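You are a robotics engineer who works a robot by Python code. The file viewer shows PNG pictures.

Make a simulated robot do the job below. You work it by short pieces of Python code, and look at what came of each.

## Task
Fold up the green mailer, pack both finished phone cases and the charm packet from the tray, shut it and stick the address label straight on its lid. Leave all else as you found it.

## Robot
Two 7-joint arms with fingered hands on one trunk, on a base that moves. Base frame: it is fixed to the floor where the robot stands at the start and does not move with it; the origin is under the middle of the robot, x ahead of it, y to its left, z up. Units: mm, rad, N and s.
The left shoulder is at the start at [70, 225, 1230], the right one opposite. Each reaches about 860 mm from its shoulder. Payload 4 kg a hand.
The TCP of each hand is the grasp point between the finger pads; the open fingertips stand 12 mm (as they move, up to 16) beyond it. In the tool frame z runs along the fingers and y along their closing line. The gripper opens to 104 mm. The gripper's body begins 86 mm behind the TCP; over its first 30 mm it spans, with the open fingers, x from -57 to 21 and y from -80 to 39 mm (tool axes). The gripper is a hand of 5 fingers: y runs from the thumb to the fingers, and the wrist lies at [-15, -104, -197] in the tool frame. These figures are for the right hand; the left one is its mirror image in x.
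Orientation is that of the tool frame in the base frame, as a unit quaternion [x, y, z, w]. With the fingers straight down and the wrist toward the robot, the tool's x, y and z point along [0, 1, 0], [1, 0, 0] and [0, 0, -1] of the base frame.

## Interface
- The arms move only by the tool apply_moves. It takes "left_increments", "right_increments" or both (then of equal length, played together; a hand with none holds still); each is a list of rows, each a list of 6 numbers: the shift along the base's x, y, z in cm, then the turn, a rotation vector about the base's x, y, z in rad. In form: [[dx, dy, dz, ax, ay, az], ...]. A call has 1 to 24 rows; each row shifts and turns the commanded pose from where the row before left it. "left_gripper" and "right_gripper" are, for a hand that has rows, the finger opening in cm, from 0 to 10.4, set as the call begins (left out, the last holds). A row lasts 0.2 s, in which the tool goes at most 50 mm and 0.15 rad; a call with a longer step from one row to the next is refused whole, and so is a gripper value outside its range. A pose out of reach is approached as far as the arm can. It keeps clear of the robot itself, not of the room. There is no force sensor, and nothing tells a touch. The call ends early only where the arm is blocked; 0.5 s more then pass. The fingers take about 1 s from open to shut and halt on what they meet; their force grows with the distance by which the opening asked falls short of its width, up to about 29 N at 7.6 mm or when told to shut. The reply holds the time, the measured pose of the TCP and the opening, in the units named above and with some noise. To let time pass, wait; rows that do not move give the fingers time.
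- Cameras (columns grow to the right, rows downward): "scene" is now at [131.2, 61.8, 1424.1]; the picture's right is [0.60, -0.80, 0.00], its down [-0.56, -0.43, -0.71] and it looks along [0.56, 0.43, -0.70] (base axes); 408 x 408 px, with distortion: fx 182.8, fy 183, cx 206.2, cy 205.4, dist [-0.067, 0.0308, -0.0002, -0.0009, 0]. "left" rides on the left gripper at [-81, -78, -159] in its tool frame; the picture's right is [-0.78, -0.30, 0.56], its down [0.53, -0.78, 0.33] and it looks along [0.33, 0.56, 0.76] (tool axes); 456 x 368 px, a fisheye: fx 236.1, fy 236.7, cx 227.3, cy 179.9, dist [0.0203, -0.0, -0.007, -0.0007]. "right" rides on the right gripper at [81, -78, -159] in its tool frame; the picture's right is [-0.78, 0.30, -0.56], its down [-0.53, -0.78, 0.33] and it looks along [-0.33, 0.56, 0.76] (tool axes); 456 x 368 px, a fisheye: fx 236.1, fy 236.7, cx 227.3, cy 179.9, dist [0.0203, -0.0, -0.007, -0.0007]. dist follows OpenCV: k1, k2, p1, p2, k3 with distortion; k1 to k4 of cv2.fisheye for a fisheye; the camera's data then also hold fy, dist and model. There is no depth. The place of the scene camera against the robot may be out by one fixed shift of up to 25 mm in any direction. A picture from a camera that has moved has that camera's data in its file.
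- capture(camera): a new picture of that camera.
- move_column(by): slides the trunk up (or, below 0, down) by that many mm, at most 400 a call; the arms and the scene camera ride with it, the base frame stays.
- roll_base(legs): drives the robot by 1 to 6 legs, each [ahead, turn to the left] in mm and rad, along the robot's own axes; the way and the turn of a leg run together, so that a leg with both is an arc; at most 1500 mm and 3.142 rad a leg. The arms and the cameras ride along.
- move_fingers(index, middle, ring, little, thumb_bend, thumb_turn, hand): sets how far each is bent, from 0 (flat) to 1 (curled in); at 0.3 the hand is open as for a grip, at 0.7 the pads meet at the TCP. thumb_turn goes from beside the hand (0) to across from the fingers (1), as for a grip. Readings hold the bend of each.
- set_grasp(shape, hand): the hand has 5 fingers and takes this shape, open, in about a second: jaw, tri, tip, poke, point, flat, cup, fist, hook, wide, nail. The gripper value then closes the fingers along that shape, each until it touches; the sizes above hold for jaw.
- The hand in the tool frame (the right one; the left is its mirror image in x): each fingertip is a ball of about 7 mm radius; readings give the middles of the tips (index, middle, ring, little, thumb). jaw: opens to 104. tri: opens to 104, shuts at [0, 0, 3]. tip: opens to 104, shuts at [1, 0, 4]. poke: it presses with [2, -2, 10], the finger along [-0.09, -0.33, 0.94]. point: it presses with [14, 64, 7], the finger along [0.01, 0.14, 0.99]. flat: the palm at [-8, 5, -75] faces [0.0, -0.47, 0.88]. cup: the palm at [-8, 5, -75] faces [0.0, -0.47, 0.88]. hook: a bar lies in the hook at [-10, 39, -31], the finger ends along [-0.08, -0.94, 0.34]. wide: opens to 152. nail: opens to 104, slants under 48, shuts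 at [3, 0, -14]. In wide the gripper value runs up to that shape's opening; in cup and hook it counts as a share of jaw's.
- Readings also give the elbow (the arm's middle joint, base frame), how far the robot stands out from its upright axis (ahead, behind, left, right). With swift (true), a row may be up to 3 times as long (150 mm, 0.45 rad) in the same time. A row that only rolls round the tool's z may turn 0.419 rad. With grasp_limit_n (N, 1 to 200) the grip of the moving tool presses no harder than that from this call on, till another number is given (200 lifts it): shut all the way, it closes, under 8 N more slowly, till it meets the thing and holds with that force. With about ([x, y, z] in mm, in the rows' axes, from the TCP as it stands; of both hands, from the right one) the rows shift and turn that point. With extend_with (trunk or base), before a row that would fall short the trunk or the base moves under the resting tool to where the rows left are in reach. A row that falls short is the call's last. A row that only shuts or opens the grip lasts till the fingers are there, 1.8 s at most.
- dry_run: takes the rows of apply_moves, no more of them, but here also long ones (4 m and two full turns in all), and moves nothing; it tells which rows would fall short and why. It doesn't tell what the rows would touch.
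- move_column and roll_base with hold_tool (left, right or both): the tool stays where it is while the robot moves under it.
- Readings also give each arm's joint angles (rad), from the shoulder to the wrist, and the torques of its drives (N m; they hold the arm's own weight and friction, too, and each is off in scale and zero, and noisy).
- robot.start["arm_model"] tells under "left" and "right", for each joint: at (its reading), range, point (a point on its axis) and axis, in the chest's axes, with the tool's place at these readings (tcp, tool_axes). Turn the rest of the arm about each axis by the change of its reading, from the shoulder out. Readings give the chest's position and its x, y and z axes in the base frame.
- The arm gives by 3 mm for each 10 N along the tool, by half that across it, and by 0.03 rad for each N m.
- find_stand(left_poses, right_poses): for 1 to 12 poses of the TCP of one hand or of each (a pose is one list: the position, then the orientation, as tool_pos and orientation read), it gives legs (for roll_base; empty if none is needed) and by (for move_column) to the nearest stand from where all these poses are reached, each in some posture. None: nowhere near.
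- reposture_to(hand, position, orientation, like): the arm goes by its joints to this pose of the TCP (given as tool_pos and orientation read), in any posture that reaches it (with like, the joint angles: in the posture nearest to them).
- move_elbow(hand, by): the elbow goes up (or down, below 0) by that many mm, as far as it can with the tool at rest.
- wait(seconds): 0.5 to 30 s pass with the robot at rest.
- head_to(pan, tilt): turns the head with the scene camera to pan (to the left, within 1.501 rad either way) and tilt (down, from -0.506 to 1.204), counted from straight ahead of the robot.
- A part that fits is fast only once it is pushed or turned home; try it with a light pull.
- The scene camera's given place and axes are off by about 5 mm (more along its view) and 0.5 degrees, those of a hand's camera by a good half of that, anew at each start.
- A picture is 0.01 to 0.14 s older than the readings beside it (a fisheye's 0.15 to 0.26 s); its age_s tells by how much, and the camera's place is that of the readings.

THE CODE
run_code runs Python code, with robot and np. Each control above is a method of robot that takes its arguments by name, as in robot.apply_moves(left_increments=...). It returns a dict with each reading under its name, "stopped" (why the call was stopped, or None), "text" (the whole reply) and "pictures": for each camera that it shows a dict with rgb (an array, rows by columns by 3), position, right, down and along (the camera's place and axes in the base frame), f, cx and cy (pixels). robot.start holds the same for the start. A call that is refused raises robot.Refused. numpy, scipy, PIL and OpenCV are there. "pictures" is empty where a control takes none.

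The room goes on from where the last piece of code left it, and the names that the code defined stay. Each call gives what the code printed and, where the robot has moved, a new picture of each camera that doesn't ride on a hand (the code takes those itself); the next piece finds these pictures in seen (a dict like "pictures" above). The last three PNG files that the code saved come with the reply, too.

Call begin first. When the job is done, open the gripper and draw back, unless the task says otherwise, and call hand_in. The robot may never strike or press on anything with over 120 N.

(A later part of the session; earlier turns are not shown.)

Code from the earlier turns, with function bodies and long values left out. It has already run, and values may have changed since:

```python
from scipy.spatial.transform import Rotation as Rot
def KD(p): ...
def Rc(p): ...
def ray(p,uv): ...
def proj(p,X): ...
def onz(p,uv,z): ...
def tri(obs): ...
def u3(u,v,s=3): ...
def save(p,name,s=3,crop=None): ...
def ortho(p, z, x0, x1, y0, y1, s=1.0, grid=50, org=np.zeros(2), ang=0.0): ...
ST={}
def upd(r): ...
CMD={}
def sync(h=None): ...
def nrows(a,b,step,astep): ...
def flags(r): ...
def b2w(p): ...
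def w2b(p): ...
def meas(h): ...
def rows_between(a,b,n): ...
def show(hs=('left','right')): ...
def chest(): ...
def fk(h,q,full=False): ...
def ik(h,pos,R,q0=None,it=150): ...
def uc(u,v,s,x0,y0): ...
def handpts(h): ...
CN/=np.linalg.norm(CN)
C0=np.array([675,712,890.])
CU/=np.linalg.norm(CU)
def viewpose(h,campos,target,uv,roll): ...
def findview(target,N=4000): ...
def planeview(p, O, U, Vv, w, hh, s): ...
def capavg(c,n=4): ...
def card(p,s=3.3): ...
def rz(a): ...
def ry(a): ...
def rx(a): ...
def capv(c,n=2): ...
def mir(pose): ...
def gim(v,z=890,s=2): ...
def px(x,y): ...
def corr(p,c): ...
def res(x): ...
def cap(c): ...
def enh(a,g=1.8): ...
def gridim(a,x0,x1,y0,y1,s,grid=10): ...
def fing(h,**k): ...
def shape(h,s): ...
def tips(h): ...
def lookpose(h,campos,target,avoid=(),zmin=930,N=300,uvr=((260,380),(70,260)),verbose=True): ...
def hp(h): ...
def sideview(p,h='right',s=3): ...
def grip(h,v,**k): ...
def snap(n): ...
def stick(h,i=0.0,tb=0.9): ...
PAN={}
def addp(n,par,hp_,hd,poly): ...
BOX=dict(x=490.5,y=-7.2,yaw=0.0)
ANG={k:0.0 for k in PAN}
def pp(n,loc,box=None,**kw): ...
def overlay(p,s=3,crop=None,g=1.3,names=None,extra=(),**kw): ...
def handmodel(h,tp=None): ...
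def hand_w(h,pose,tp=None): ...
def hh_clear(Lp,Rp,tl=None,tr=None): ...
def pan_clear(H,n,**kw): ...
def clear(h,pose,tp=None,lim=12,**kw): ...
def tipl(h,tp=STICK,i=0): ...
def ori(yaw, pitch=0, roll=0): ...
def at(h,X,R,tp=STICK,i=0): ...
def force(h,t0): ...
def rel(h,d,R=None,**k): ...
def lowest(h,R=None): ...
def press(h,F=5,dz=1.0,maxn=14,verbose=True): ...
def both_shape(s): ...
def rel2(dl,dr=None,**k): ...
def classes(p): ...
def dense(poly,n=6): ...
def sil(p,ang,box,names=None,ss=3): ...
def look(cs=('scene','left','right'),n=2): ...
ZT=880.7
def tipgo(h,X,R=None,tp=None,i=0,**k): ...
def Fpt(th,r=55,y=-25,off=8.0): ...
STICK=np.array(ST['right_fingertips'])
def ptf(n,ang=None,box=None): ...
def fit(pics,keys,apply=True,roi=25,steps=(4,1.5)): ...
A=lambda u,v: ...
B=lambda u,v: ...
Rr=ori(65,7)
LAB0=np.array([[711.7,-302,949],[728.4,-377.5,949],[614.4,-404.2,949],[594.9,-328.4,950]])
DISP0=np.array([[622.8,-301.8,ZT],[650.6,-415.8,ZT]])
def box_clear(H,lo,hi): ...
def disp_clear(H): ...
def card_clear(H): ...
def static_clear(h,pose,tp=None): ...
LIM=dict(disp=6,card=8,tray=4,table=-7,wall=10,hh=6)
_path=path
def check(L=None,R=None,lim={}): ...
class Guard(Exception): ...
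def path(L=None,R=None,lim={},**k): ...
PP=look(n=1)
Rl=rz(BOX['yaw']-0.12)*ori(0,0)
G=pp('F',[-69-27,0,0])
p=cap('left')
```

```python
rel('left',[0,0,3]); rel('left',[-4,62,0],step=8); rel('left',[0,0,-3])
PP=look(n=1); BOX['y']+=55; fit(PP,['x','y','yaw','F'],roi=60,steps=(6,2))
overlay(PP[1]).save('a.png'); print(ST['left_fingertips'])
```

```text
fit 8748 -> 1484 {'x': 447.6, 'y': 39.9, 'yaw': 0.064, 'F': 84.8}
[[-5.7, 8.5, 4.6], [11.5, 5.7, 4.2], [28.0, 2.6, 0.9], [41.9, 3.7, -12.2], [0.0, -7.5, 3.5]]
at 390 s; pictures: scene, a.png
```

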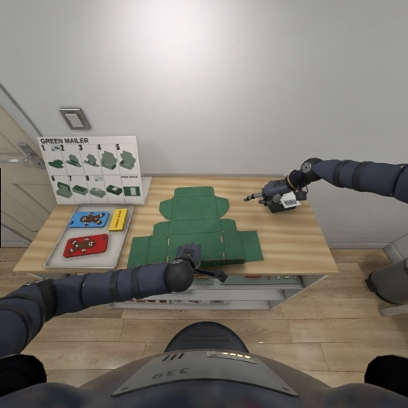

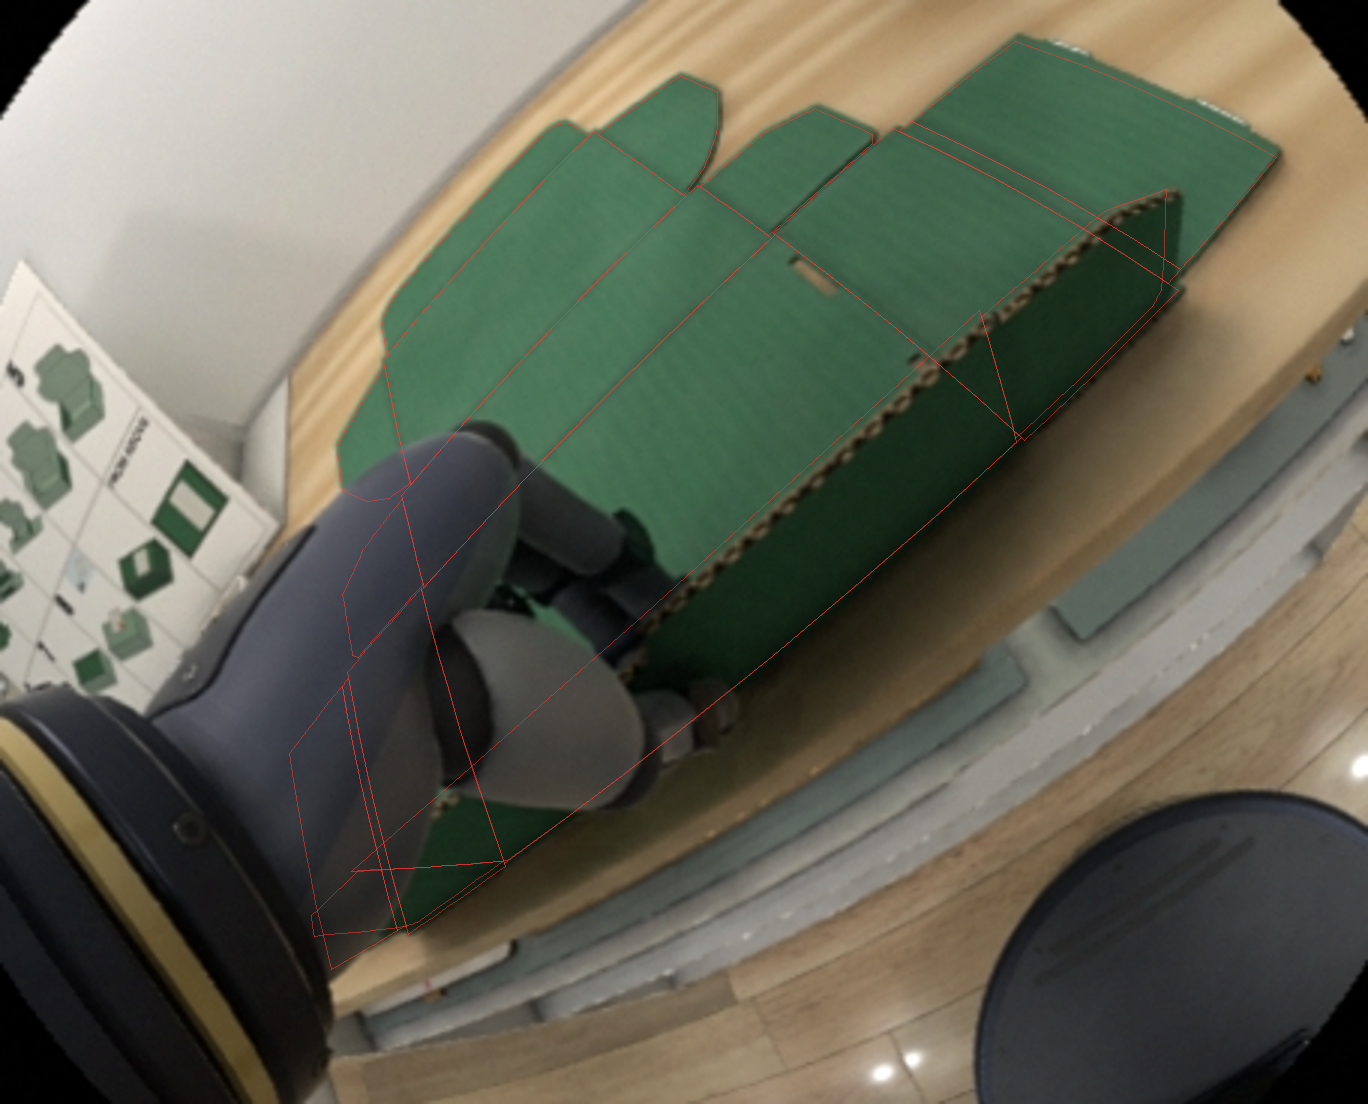

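```python
tipgo('right',[[622,-150,960],[622,-152,891]],Rr,step=25)
LP0=(CMD['left'][0].copy(),rz(-0.06)*CMD['left'][1])
path(L=[LP0],astep=0.02)
path(L=[(LP0[0]+[10,0,90],ry(0.15)*LP0[1])],step=12)
PP=[cap(c) for c in('scene','left','right')]
BOX.update(y=36,yaw=0.0,z=75,pitch=13); fit(PP,['x','y','yaw','z','pitch','roll'],roi=50,steps=(6,2))
print(pp('DR',PAN['DR']['poly']).round())
overlay(PP[2]).save('a.png'); overlay(PP[1],2).save('b.png')
```

```text
fit 10508 -> 1344 {'x': 450.3, 'y': 38.9, 'yaw': 0.053, 'z': 70.9, 'pitch': 12.4, 'roll': -0.7}
[[ 591.  -55.  924.]
 [ 598.  -72.  923.]
 [ 616.  -90.  920.]
 [ 650. -110.  913.]
 [ 697. -108.  903.]
 [ 713.  -49.  897.]]
at 394 s; pictures: scene, a.png, b.png
```

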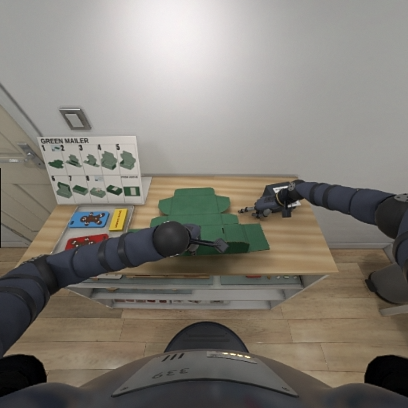

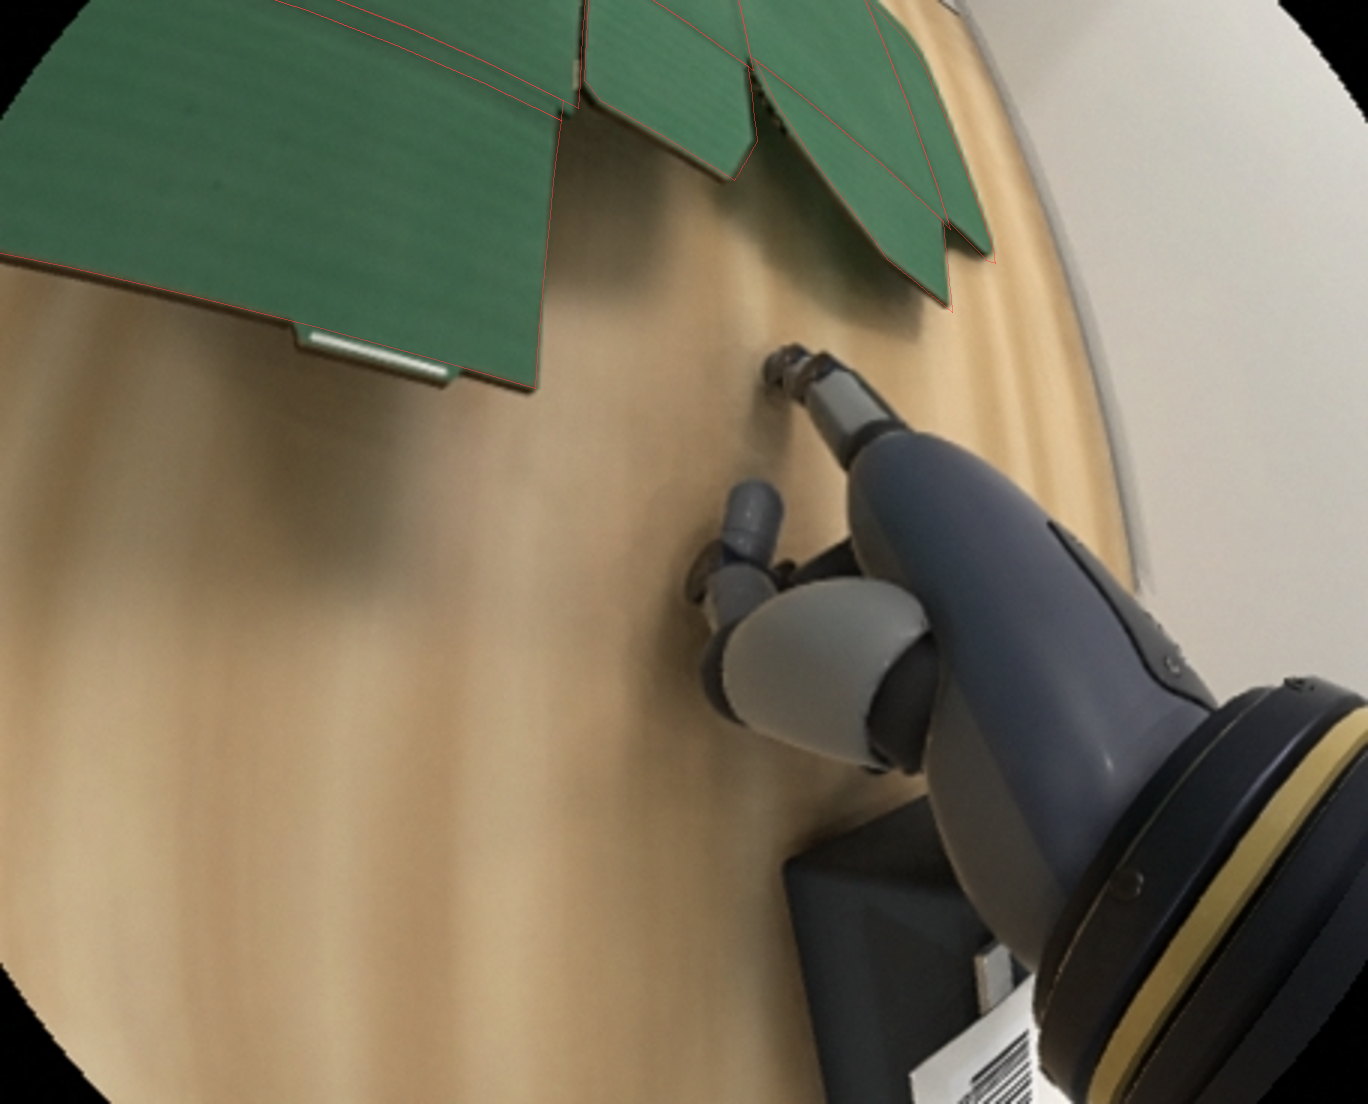

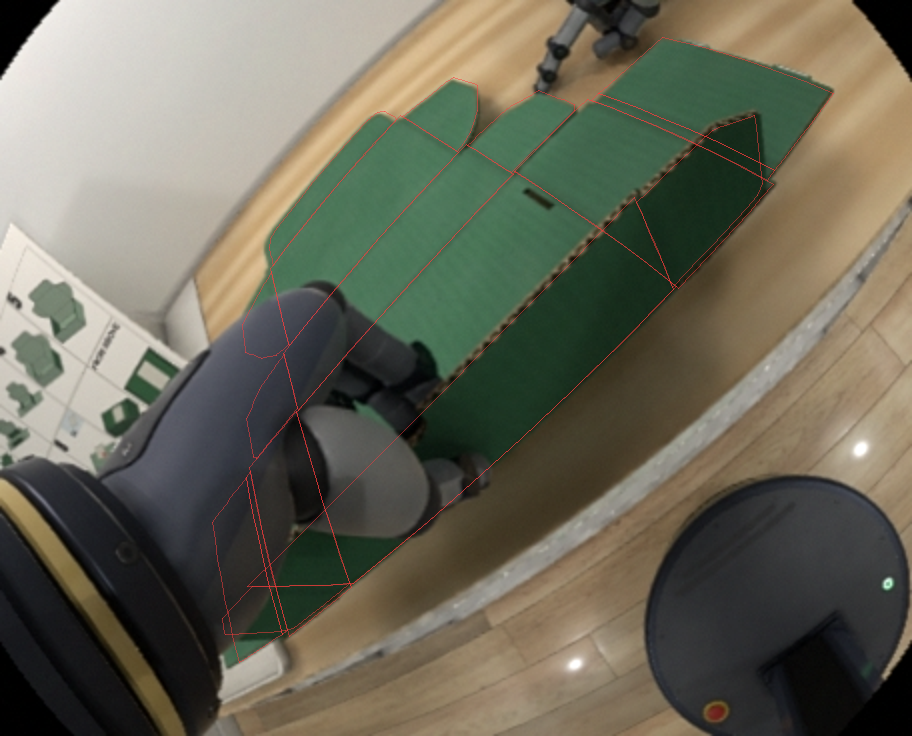

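```python
tipgo('right',[[632,-110,890],[645,-74,890]],Rr,step=10)
path(L=[(LP0[0]+[2,0,4],LP0[1])],step=10)
grip('left',5.0); 
path(L=[(CMD['left'][0]+[0,0,75],None)],step=20)
PP=look(n=1)
BOX.update(z=12,pitch=-5,roll=-3); fit(PP,['x','y','yaw','z','pitch','roll','F'],roi=60,steps=(6,2))
overlay(PP[2]).save('a.png'); overlay(PP[1]).save('b.png')
```

```text
fit 21858 -> 967 {'x': 445.5, 'y': 45.5, 'yaw': 0.198, 'z': 4.5, 'pitch': 0.4, 'roll': 0.4, 'F': 66.7}
at 402 s; pictures: scene, a.png, b.png
```

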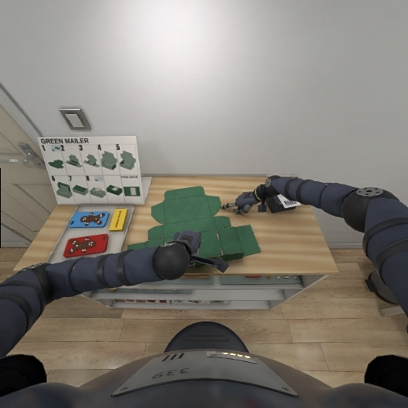

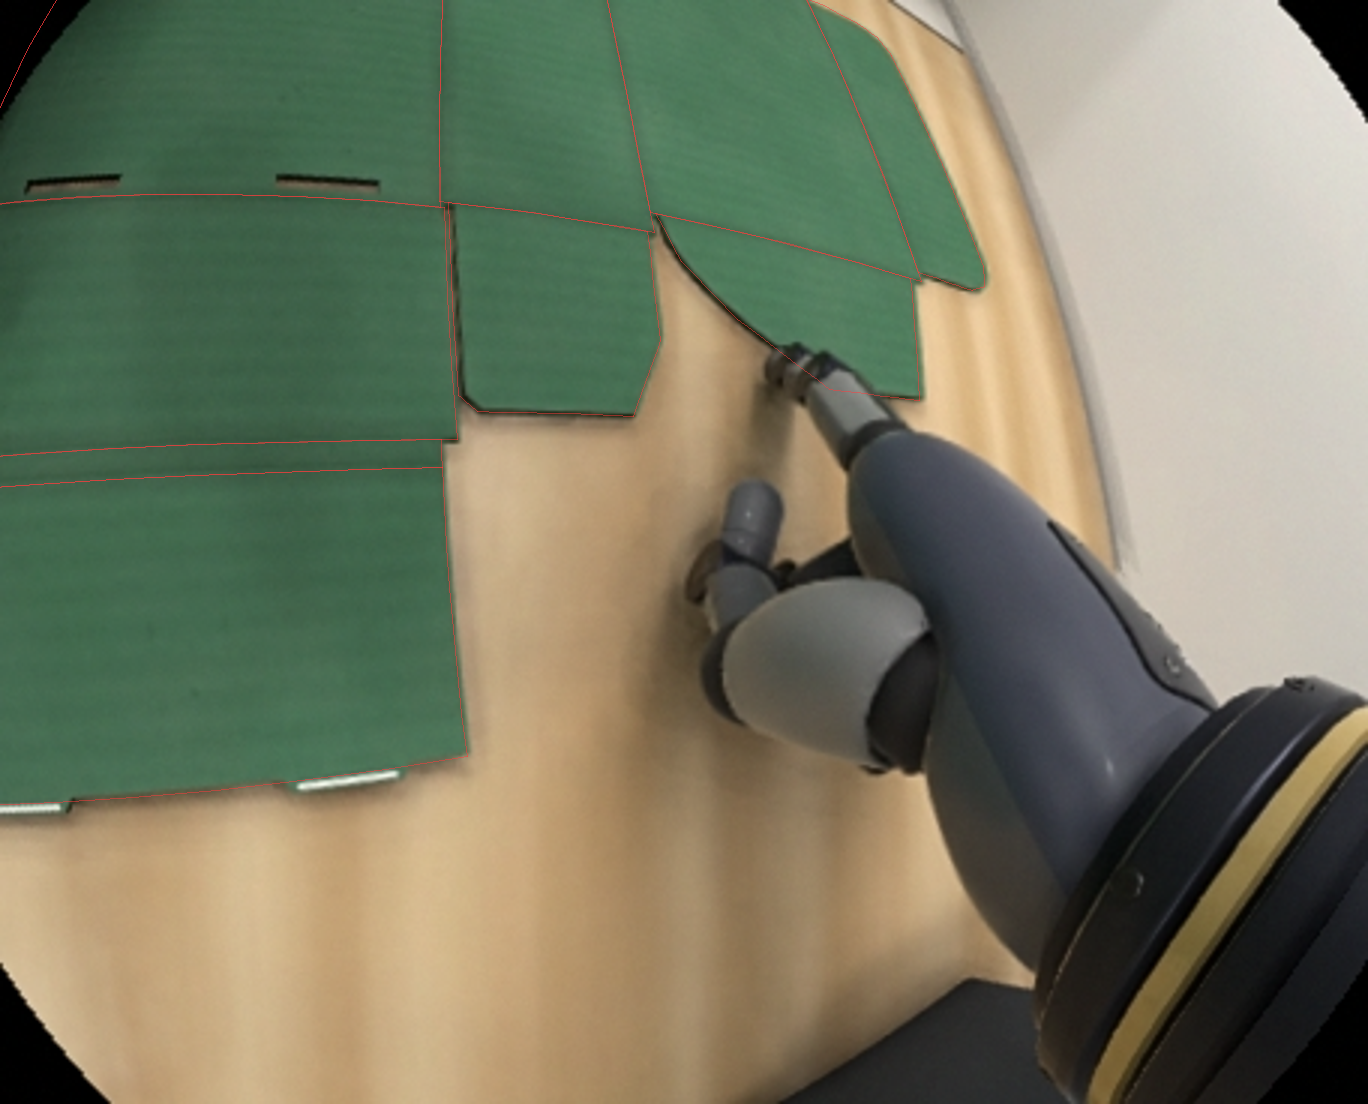

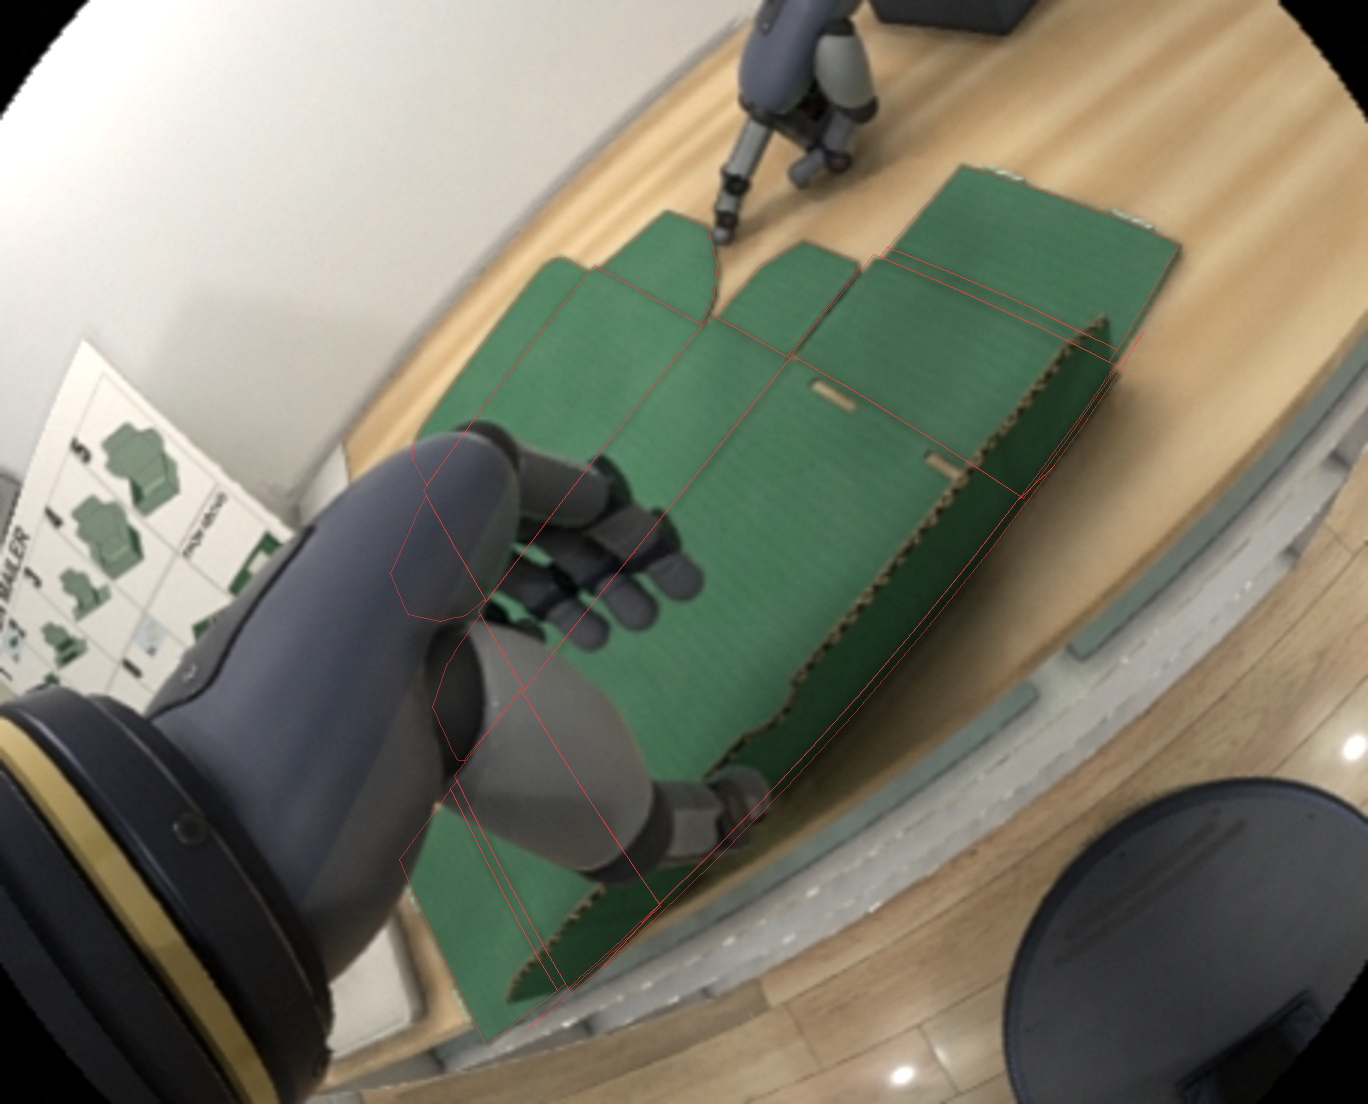

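```python
BOX.update(z=0,pitch=0,roll=0); ANG['F']=88
tipgo('right',[[635,-110,893],[600,-150,985]],step=20)
fit(PP,['x','y','yaw'])
Rl=rz(BOX['yaw']-0.12)*ori(0,0); G=pp('F',[-69-27,0,0]); print(G,clear('left',(G,Rl)))
path(L=[(G+[0,0,65],Rl),(G,Rl)],step=20)
grip('left',0,grasp_limit_n=12); upd(robot.wait(seconds=0.5))
rel('left',[0,0,3]); path(L=[(CMD['left'][0]+[8,0,0],rz(-0.30)*Rl)],astep=0.03); rel('left',[0,0,-3])
PP=look(n=1); BOX.update(yaw=0.0,y=32,x=452); fit(PP,['x','y','yaw'],roi=60,steps=(8,2))
overlay(PP[1]).save('a.png'); print(ST['left_fingertips'])
```

```text
fit 1387 -> 1207 {'x': 446.1, 'y': 45.6, 'yaw': 0.202}
[377.566  31.54  908.984] {}
fit 1723 -> 1294 {'x': 453.1, 'y': 34.3, 'yaw': -0.013}
[[-6.1, 4.4, 4.5], [10.8, 1.0, 3.1], [27.1, -1.9, -0.5], [41.9, 2.2, -12.3], [-0.3, -9.6, 2.7]]
at 414 s; pictures: scene, a.png
```

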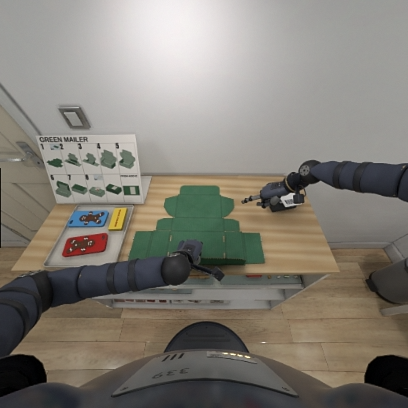

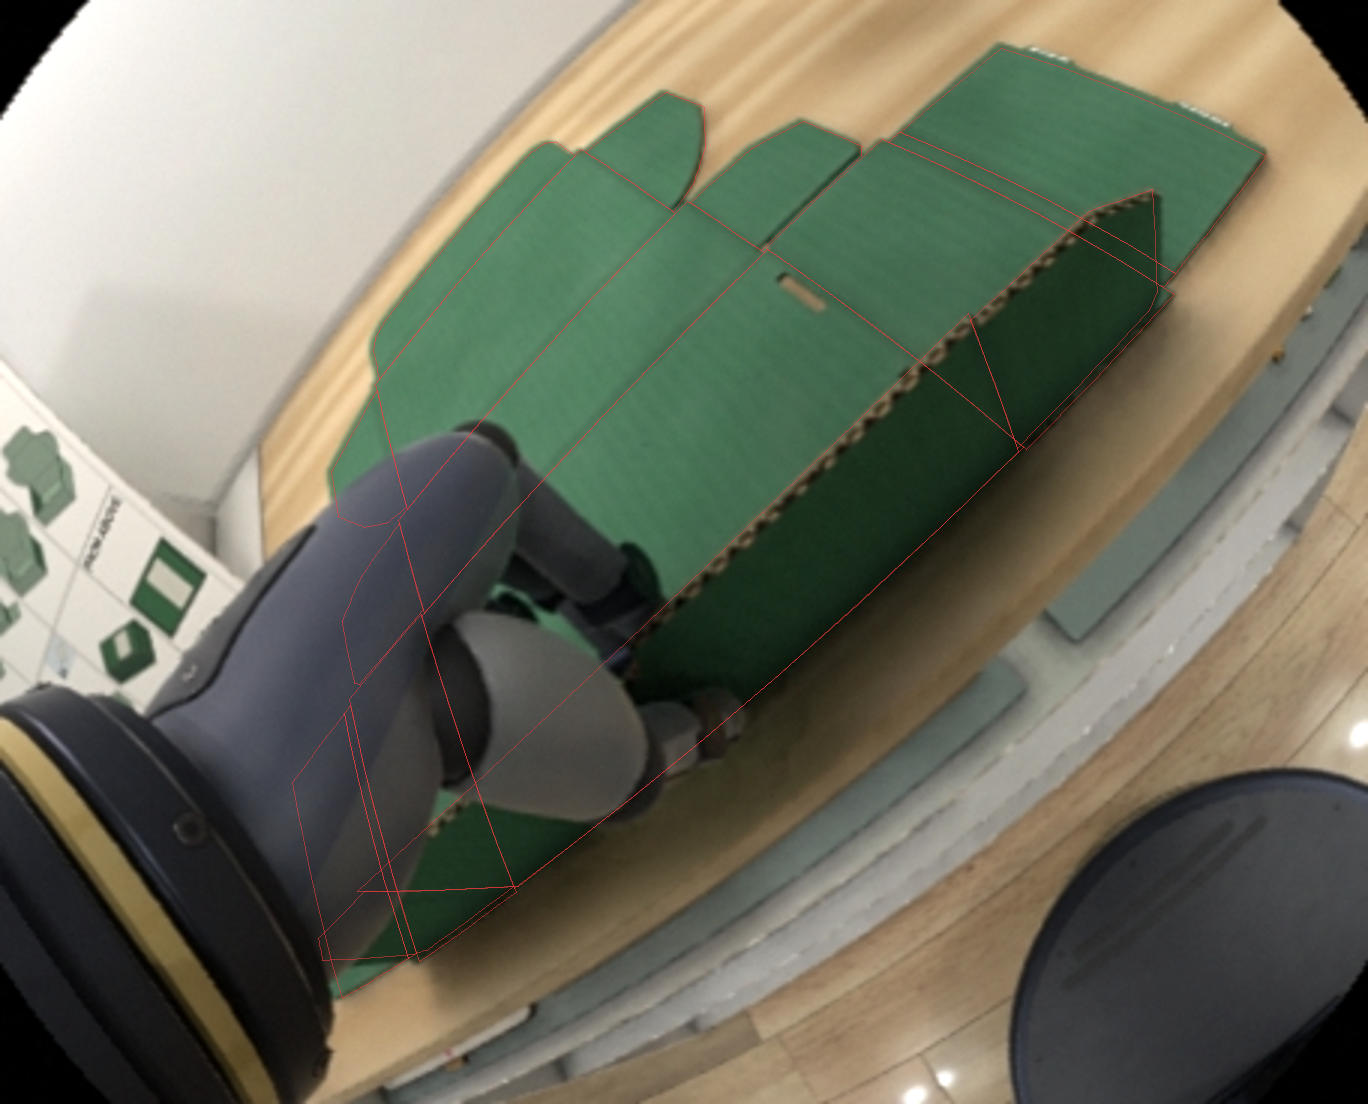

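```python
W1=[([628,-160,903],ori(70,-6)),([640,-105,903],ori(70,-6)),([650,-72,922],ori(70,-18)),([655,-58,932],ori(70,-24))]
for X,R in W1:
    ps=at('right',X,R,STICK); q,e,ea,pts=ik('right',*ps)
    print(X,{k:round(v) for k,v in static_clear('right',ps).items()},clear('right',ps),q,round(e,1))
tilt=dict(x=458,y=34,yaw=-0.013,z=100,pitch=17.5,roll=0)
for X,R in W1: print(clear('right',at('right',X,R,STICK),box=tilt))
```

```text
[628, -160, 903] {'disp': 7, 'card': 443, 'tray': 478, 'table': 10, 'wall': 195} {'table': (10.1, 70)} [ 0.741  0.472 -0.662  0.736  1.565 -1.115 -1.483] 0.0
[640, -105, 903] {'disp': 26, 'card': 387, 'tray': 423, 'table': 10, 'wall': 183} {'table': (10.1, 70)} [ 0.771  0.395 -0.731  0.74   1.54  -1.048 -1.399] 0.0
[650, -72, 922] {'disp': 19, 'card': 354, 'tray': 390, 'table': 10, 'wall': 175} {'table': (9.7, 22)} [ 0.755  0.257 -0.468  0.559  1.562 -1.094 -1.645] 0.0
[655, -58, 932] {'disp': 11, 'card': 341, 'tray': 377, 'table': 10, 'wall': 169} {'table': (10.1, 22)} [ 0.799  0.179 -0.315  0.385  1.558 -1.133 -1.812] 0.0
{'table': (10.1, 70)}
{'table': (10.1, 70)}
{'table': (9.7, 22)}
{'table': (10.1, 22)}
at 414 s; pictures: none, as the robot has not moved
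```

```python
W1=[([626,-156,903],ori(66,-6)),([640,-105,903],ori(66,-6)),([650,-72,920],ori(66,-18)),([657,-56,930],ori(66,-24))]
path(R=[at('right',[620,-156,960],W1[0][1],STICK),at('right',*W1[0],STICK)],step=25)
LP0=(CMD['left'][0].copy(),CMD['left'][1])
path(L=[(LP0[0]+[14,0,130],ry(0.2)*rz(0.05)*LP0[1])],step=14)
PP=[cap(c) for c in('scene','left','right')]
BOX.update(tilt); fit(PP,['x','y','yaw','z','pitch','roll'],roi=50,steps=(6,2))
print(pp('DR',PAN['DR']['poly']).round())
for X,R in W1: print(clear('right',at('right',X,R,STICK)))
overlay(PP[2]).save('a.png'); overlay(PP[1],2).save('b.png')
```

```text
fit 5917 -> 2435 {'x': 454.2, 'y': 33.1, 'yaw': 0.039, 'z': 110.0, 'pitch': 19.2, 'roll': 0.3}
[[ 589.  -63.  946.]
 [ 595.  -81.  944.]
 [ 612.  -99.  938.]
 [ 645. -119.  927.]
 [ 690. -118.  911.]
 [ 707.  -58.  905.]]
{'table': (10.1, 70)}
{'DR': (2.2, 7), 'table': (10.1, 70)}
{'lid': (4.5, 9), 'IR': (-3.2, 79), 'DR': (-7.5, 8), 'table': (7.7, 22)}
{'lid': (-0.3, 9), 'IR': (-17.1, 79), 'DR': (0.7, 9), 'table': (8.1, 22)}
at 418 s; pictures: scene, a.png, b.png
```

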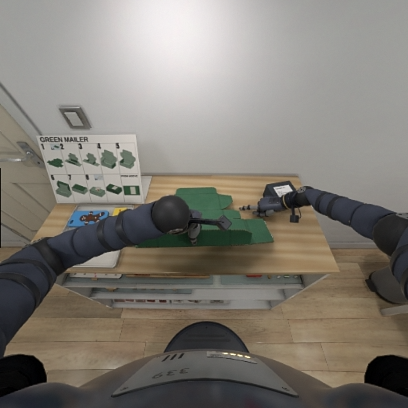

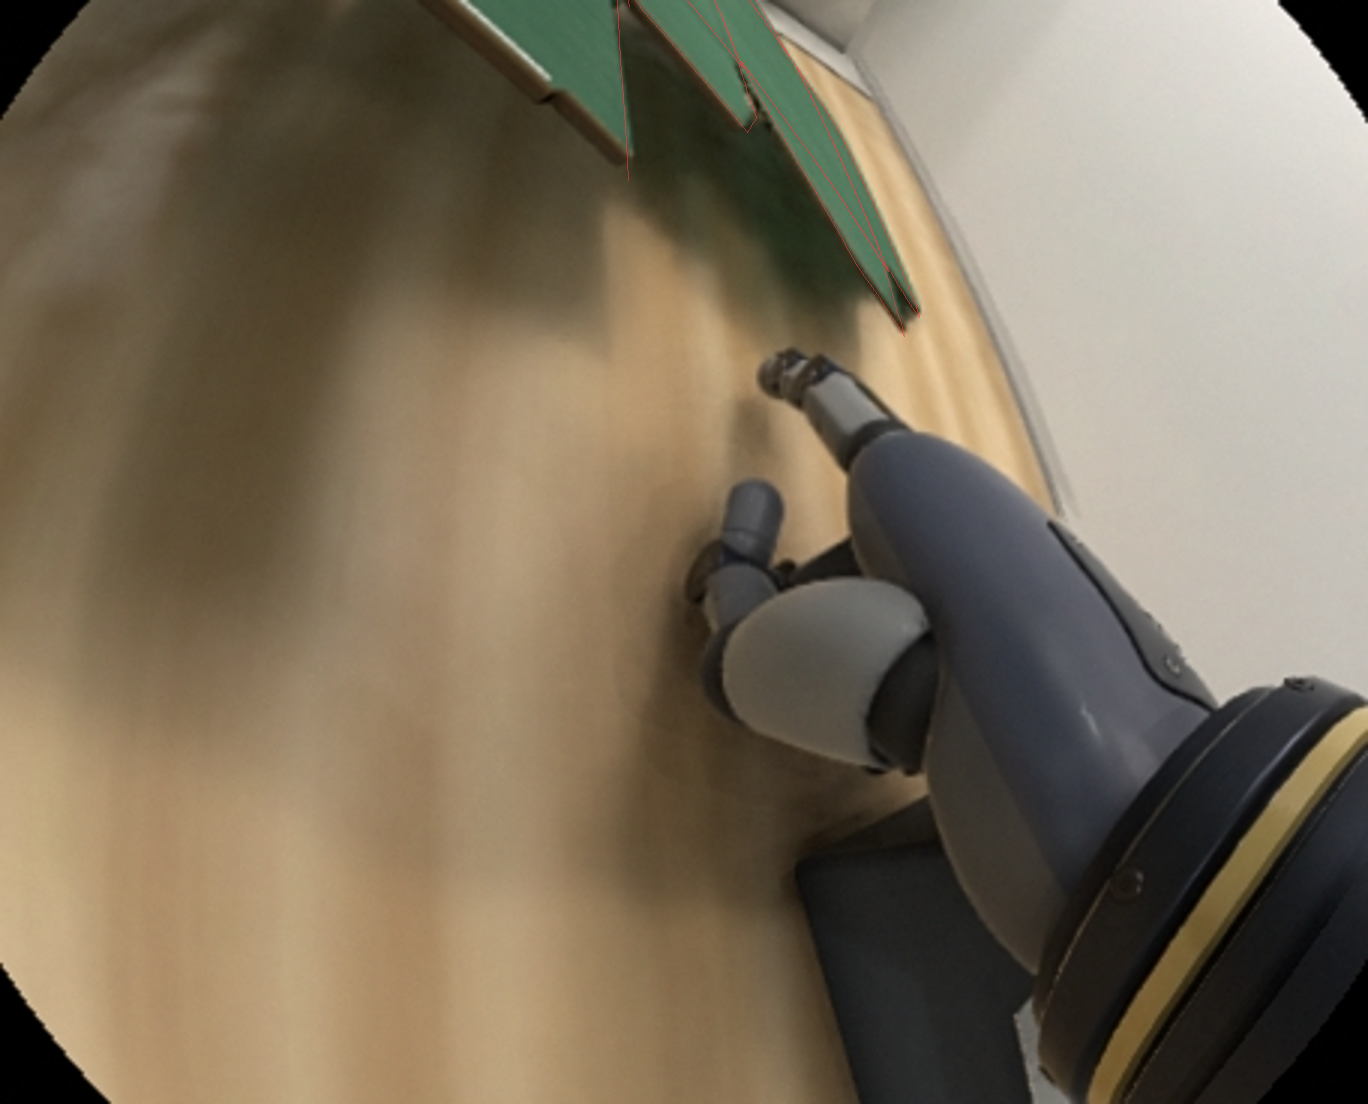

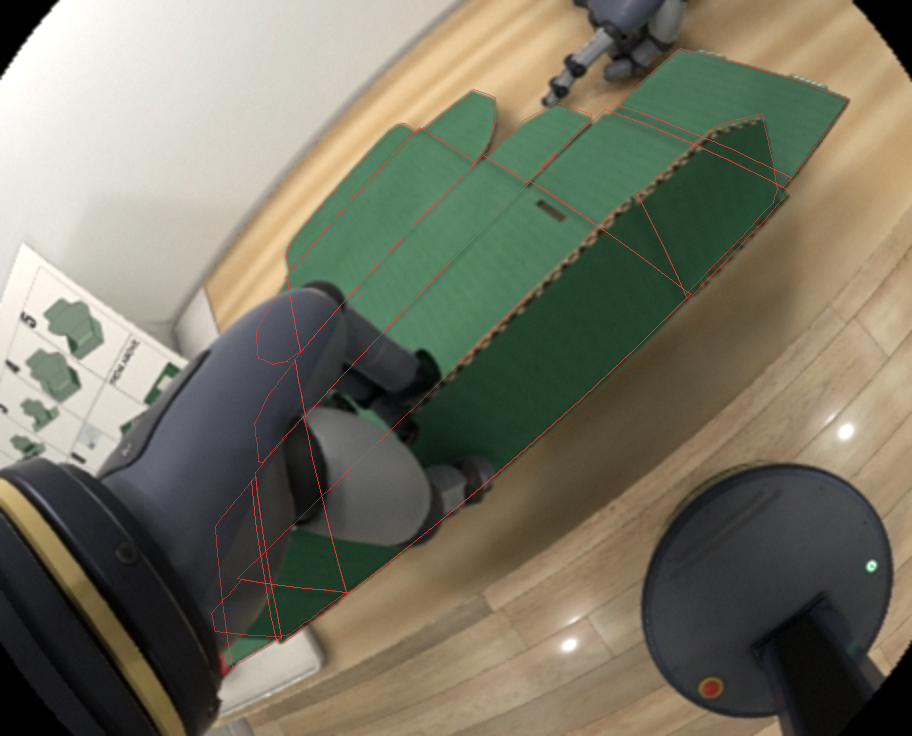

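```python
LU=CMD['left']
def lerp(a,b,t): return (a[0]+(b[0]-a[0])*t,Rot.from_rotvec((b[1]*a[1].inv()).as_rotvec()*t)*a[1])
LD=(LP0[0]+[4,0,3],ry(-0.15)*rz(0.05)*LP0[1])
path(R=[at('right',[642,-92,902],ori(66,-8),STICK)],step=10)
path(L=[lerp(LU,LD,0.25),lerp(LU,LD,0.55),LD],R=[at('right',[650,-72,918],ori(66,-18),STICK),at('right',[657,-56,930],ori(66,-24),STICK),at('right',[657,-56,930],ori(66,-24),STICK)],step=8,astep=0.04)
PP=look(n=1)
BOX.update(z=15,pitch=-12,roll=0); fit(PP,['x','y','yaw','z','pitch','roll'],roi=70,steps=(6,2))
overlay(PP[2]).save('a.png'); overlay(PP[1],2).save('b.png'); overlay(PP[0],5,(100,150,320,300)).save('c.png')
```

```text
fit 20360 -> 5230 {'x': 458.5, 'y': 39.1, 'yaw': 0.133, 'z': 17.4, 'pitch': -13.1, 'roll': -1.3}
at 425 s; pictures: scene, a.png, b.png, c.png
```

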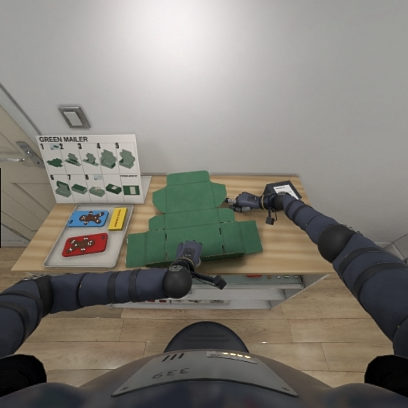

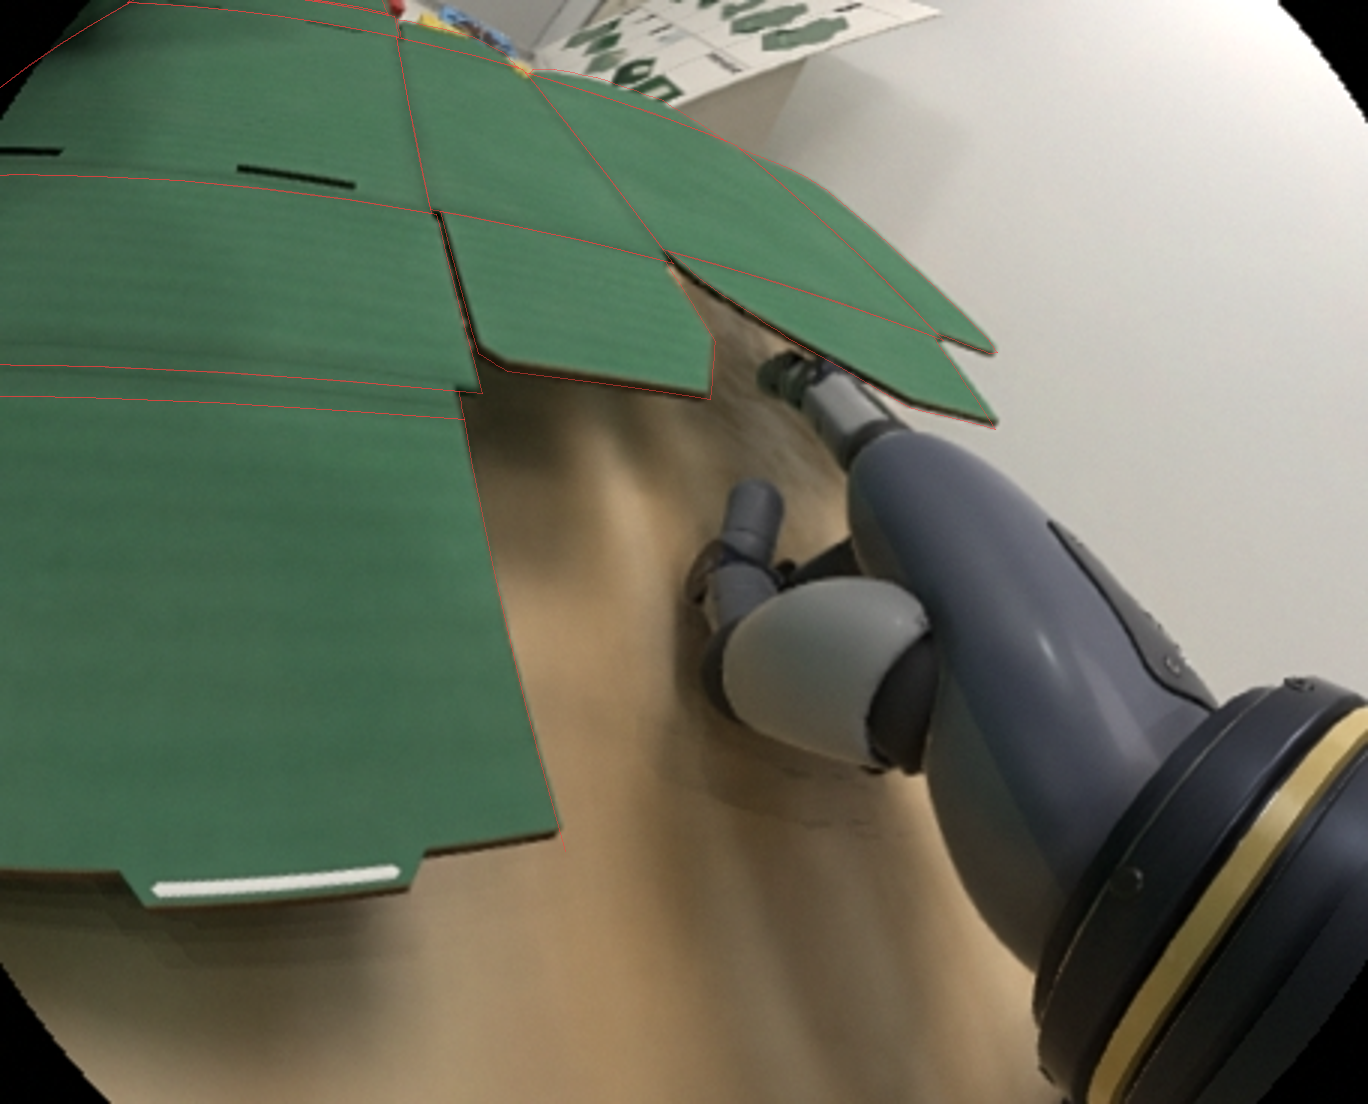

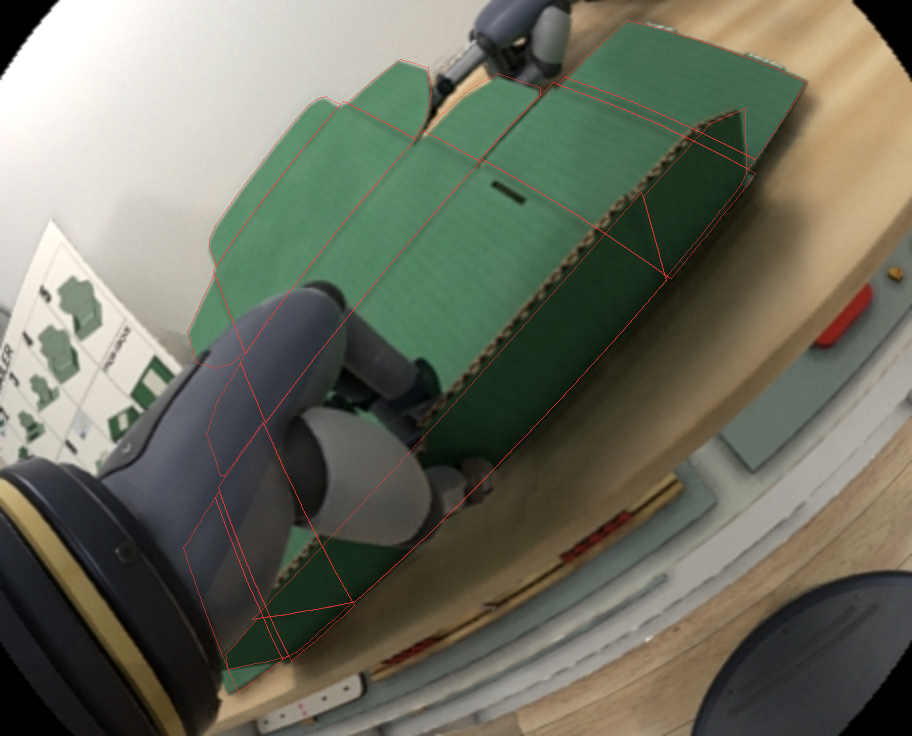

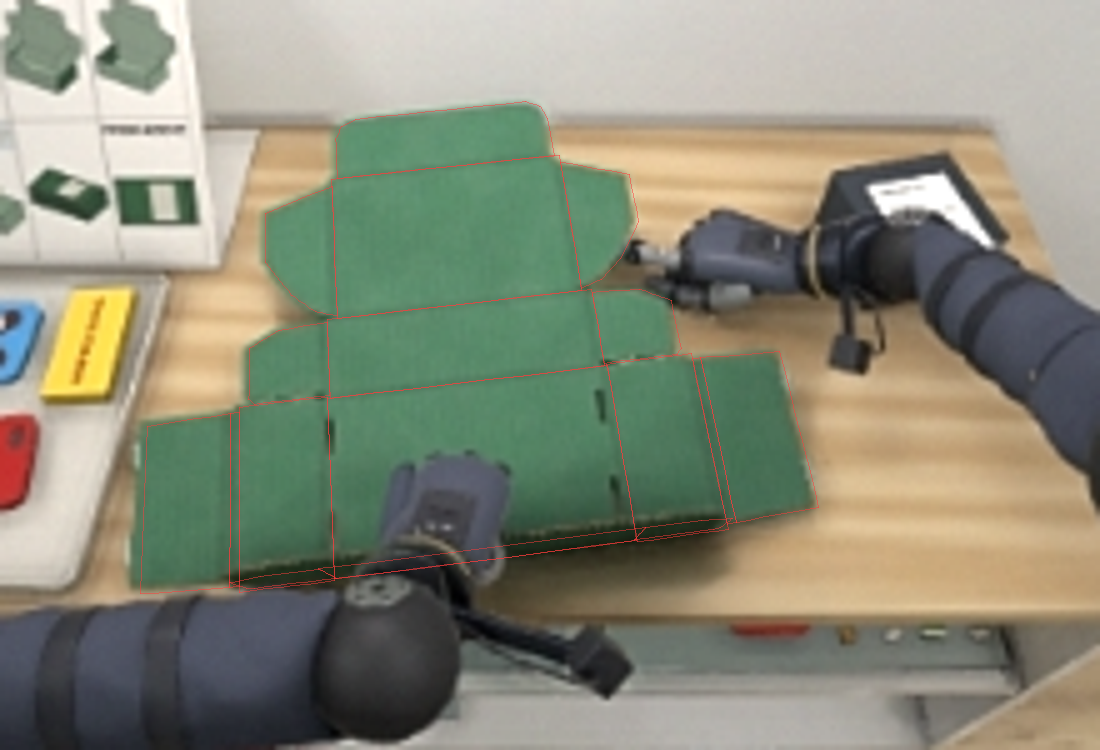

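```python
tipgo('right',[668,-42,932],ori(66,-25),step=6)
grip('left',5.0,grasp_limit_n=200)
path(L=[(CMD['left'][0]+[-12,0,75],None)],step=15)
PP=look(n=1); fit(PP,['x','y','yaw','z','pitch','roll'],roi=40,steps=(3,1.5))
overlay(PP[2],2).save('a.png'); overlay(PP[1],2).save('b.png'); overlay(PP[0],5,(100,150,320,300)).save('c.png')
R_,t_=ptf('lid'); print((tips('right')[0]-t_)@R_)
```

```text
fit 13232 -> 4320 {'x': 463.7, 'y': 42.8, 'yaw': 0.186, 'z': 15.6, 'pitch': -10.6, 'roll': -3.7}
[ 186.168 -120.005  -19.342]
at 430 s; pictures: scene, a.png, b.png, c.png
```

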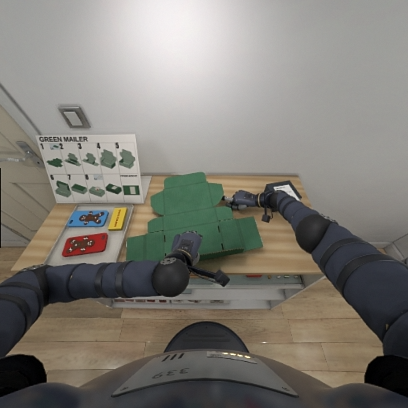

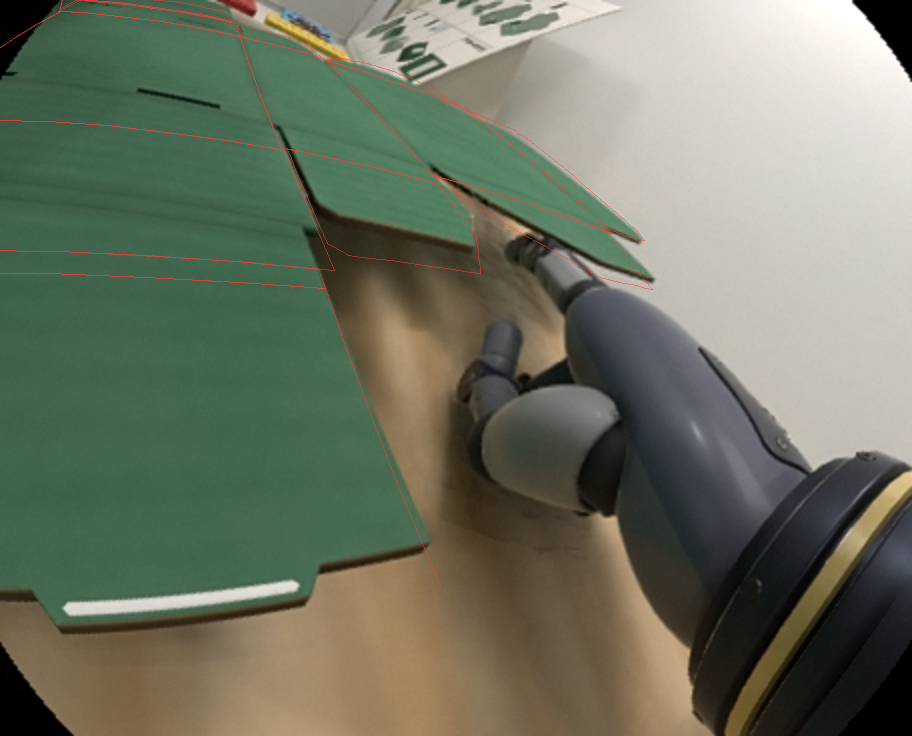

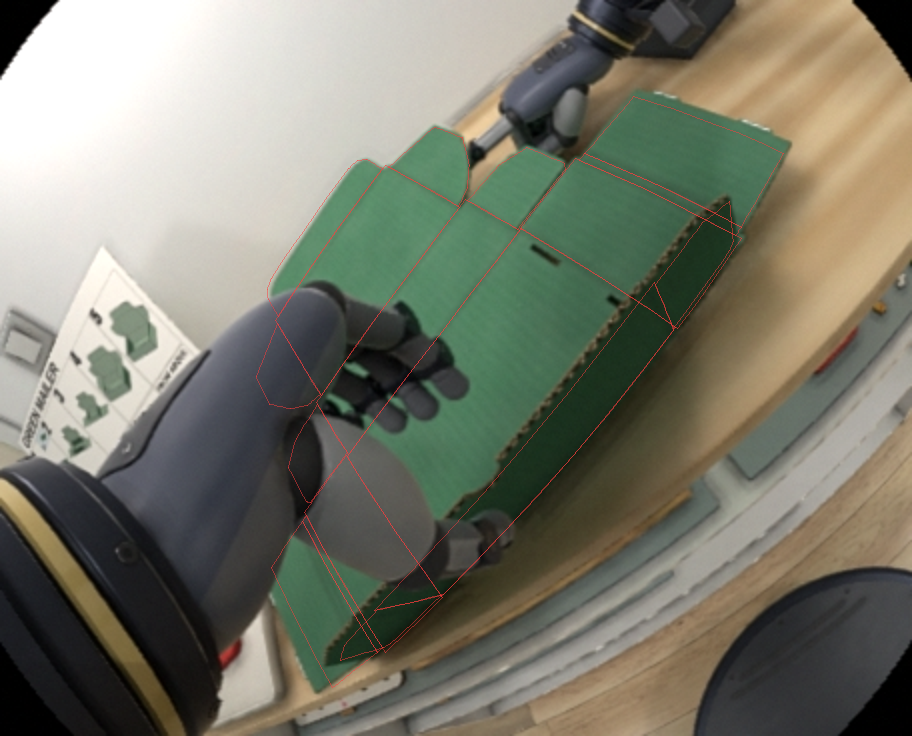

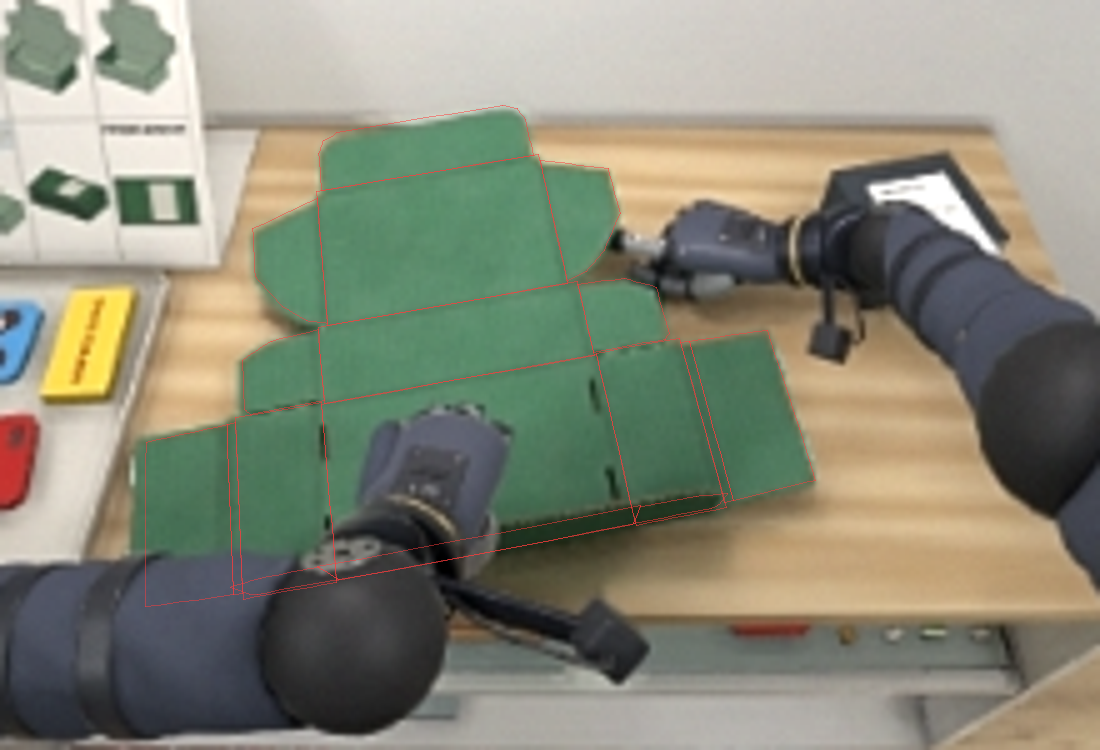

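```python
def bl(x,y,z=0,box=None):
    b=box or BOX; return np.array([b['x'],b['y'],ZT+2.6])+rz(b['yaw']).apply([x,y,z])
def bo(yaw,pitch=0,roll=0): return rz(BOX['yaw'])*ori(yaw,pitch,roll)
path(L=[(CMD['left'][0]+[0,0,20],None),(bl(-8,5,115),bo(-85))],lg=10.4)
path(L=[(bl(-8,5,45),None)],step=15); tl=np.array(ST['left_joint torques'])
path(L=[(bl(-8,5,13),None)],step=5); print(force('left',tl))
for i in range(8):
    rel('left',[0,0,-1.5]); f=force('left',tl)
    if f[2]>15: break
print(CMD['left'][0],f)
PP=look(n=1); BOX.update(z=0,pitch=0,roll=0); ANG.update(B=18,lid=4,DR=6); fit(PP,['x','y','yaw','B','lid','DR'],roi=50,steps=(4,1.5))
overlay(PP[2],2).save('a.png'); overlay(PP[1],2).save('b.png'); overlay(PP[0],5,(100,130,320,300)).save('c.png')
R_,t_=ptf('lid'); print((tips('right')[0]-t_)@R_)
```

```text
[ 2.259 -0.092  5.752]
[454.928  46.199 885.8  ] [ 0.297  2.007 16.865]
fit 12106 -> 8846 {'x': 459.5, 'y': 43.0, 'yaw': 0.178, 'B': 18.4, 'lid': -0.2, 'DR': 15.1}
[ 197.486 -121.484   -2.121]
at 443 s; pictures: scene, a.png, b.png, c.png
```

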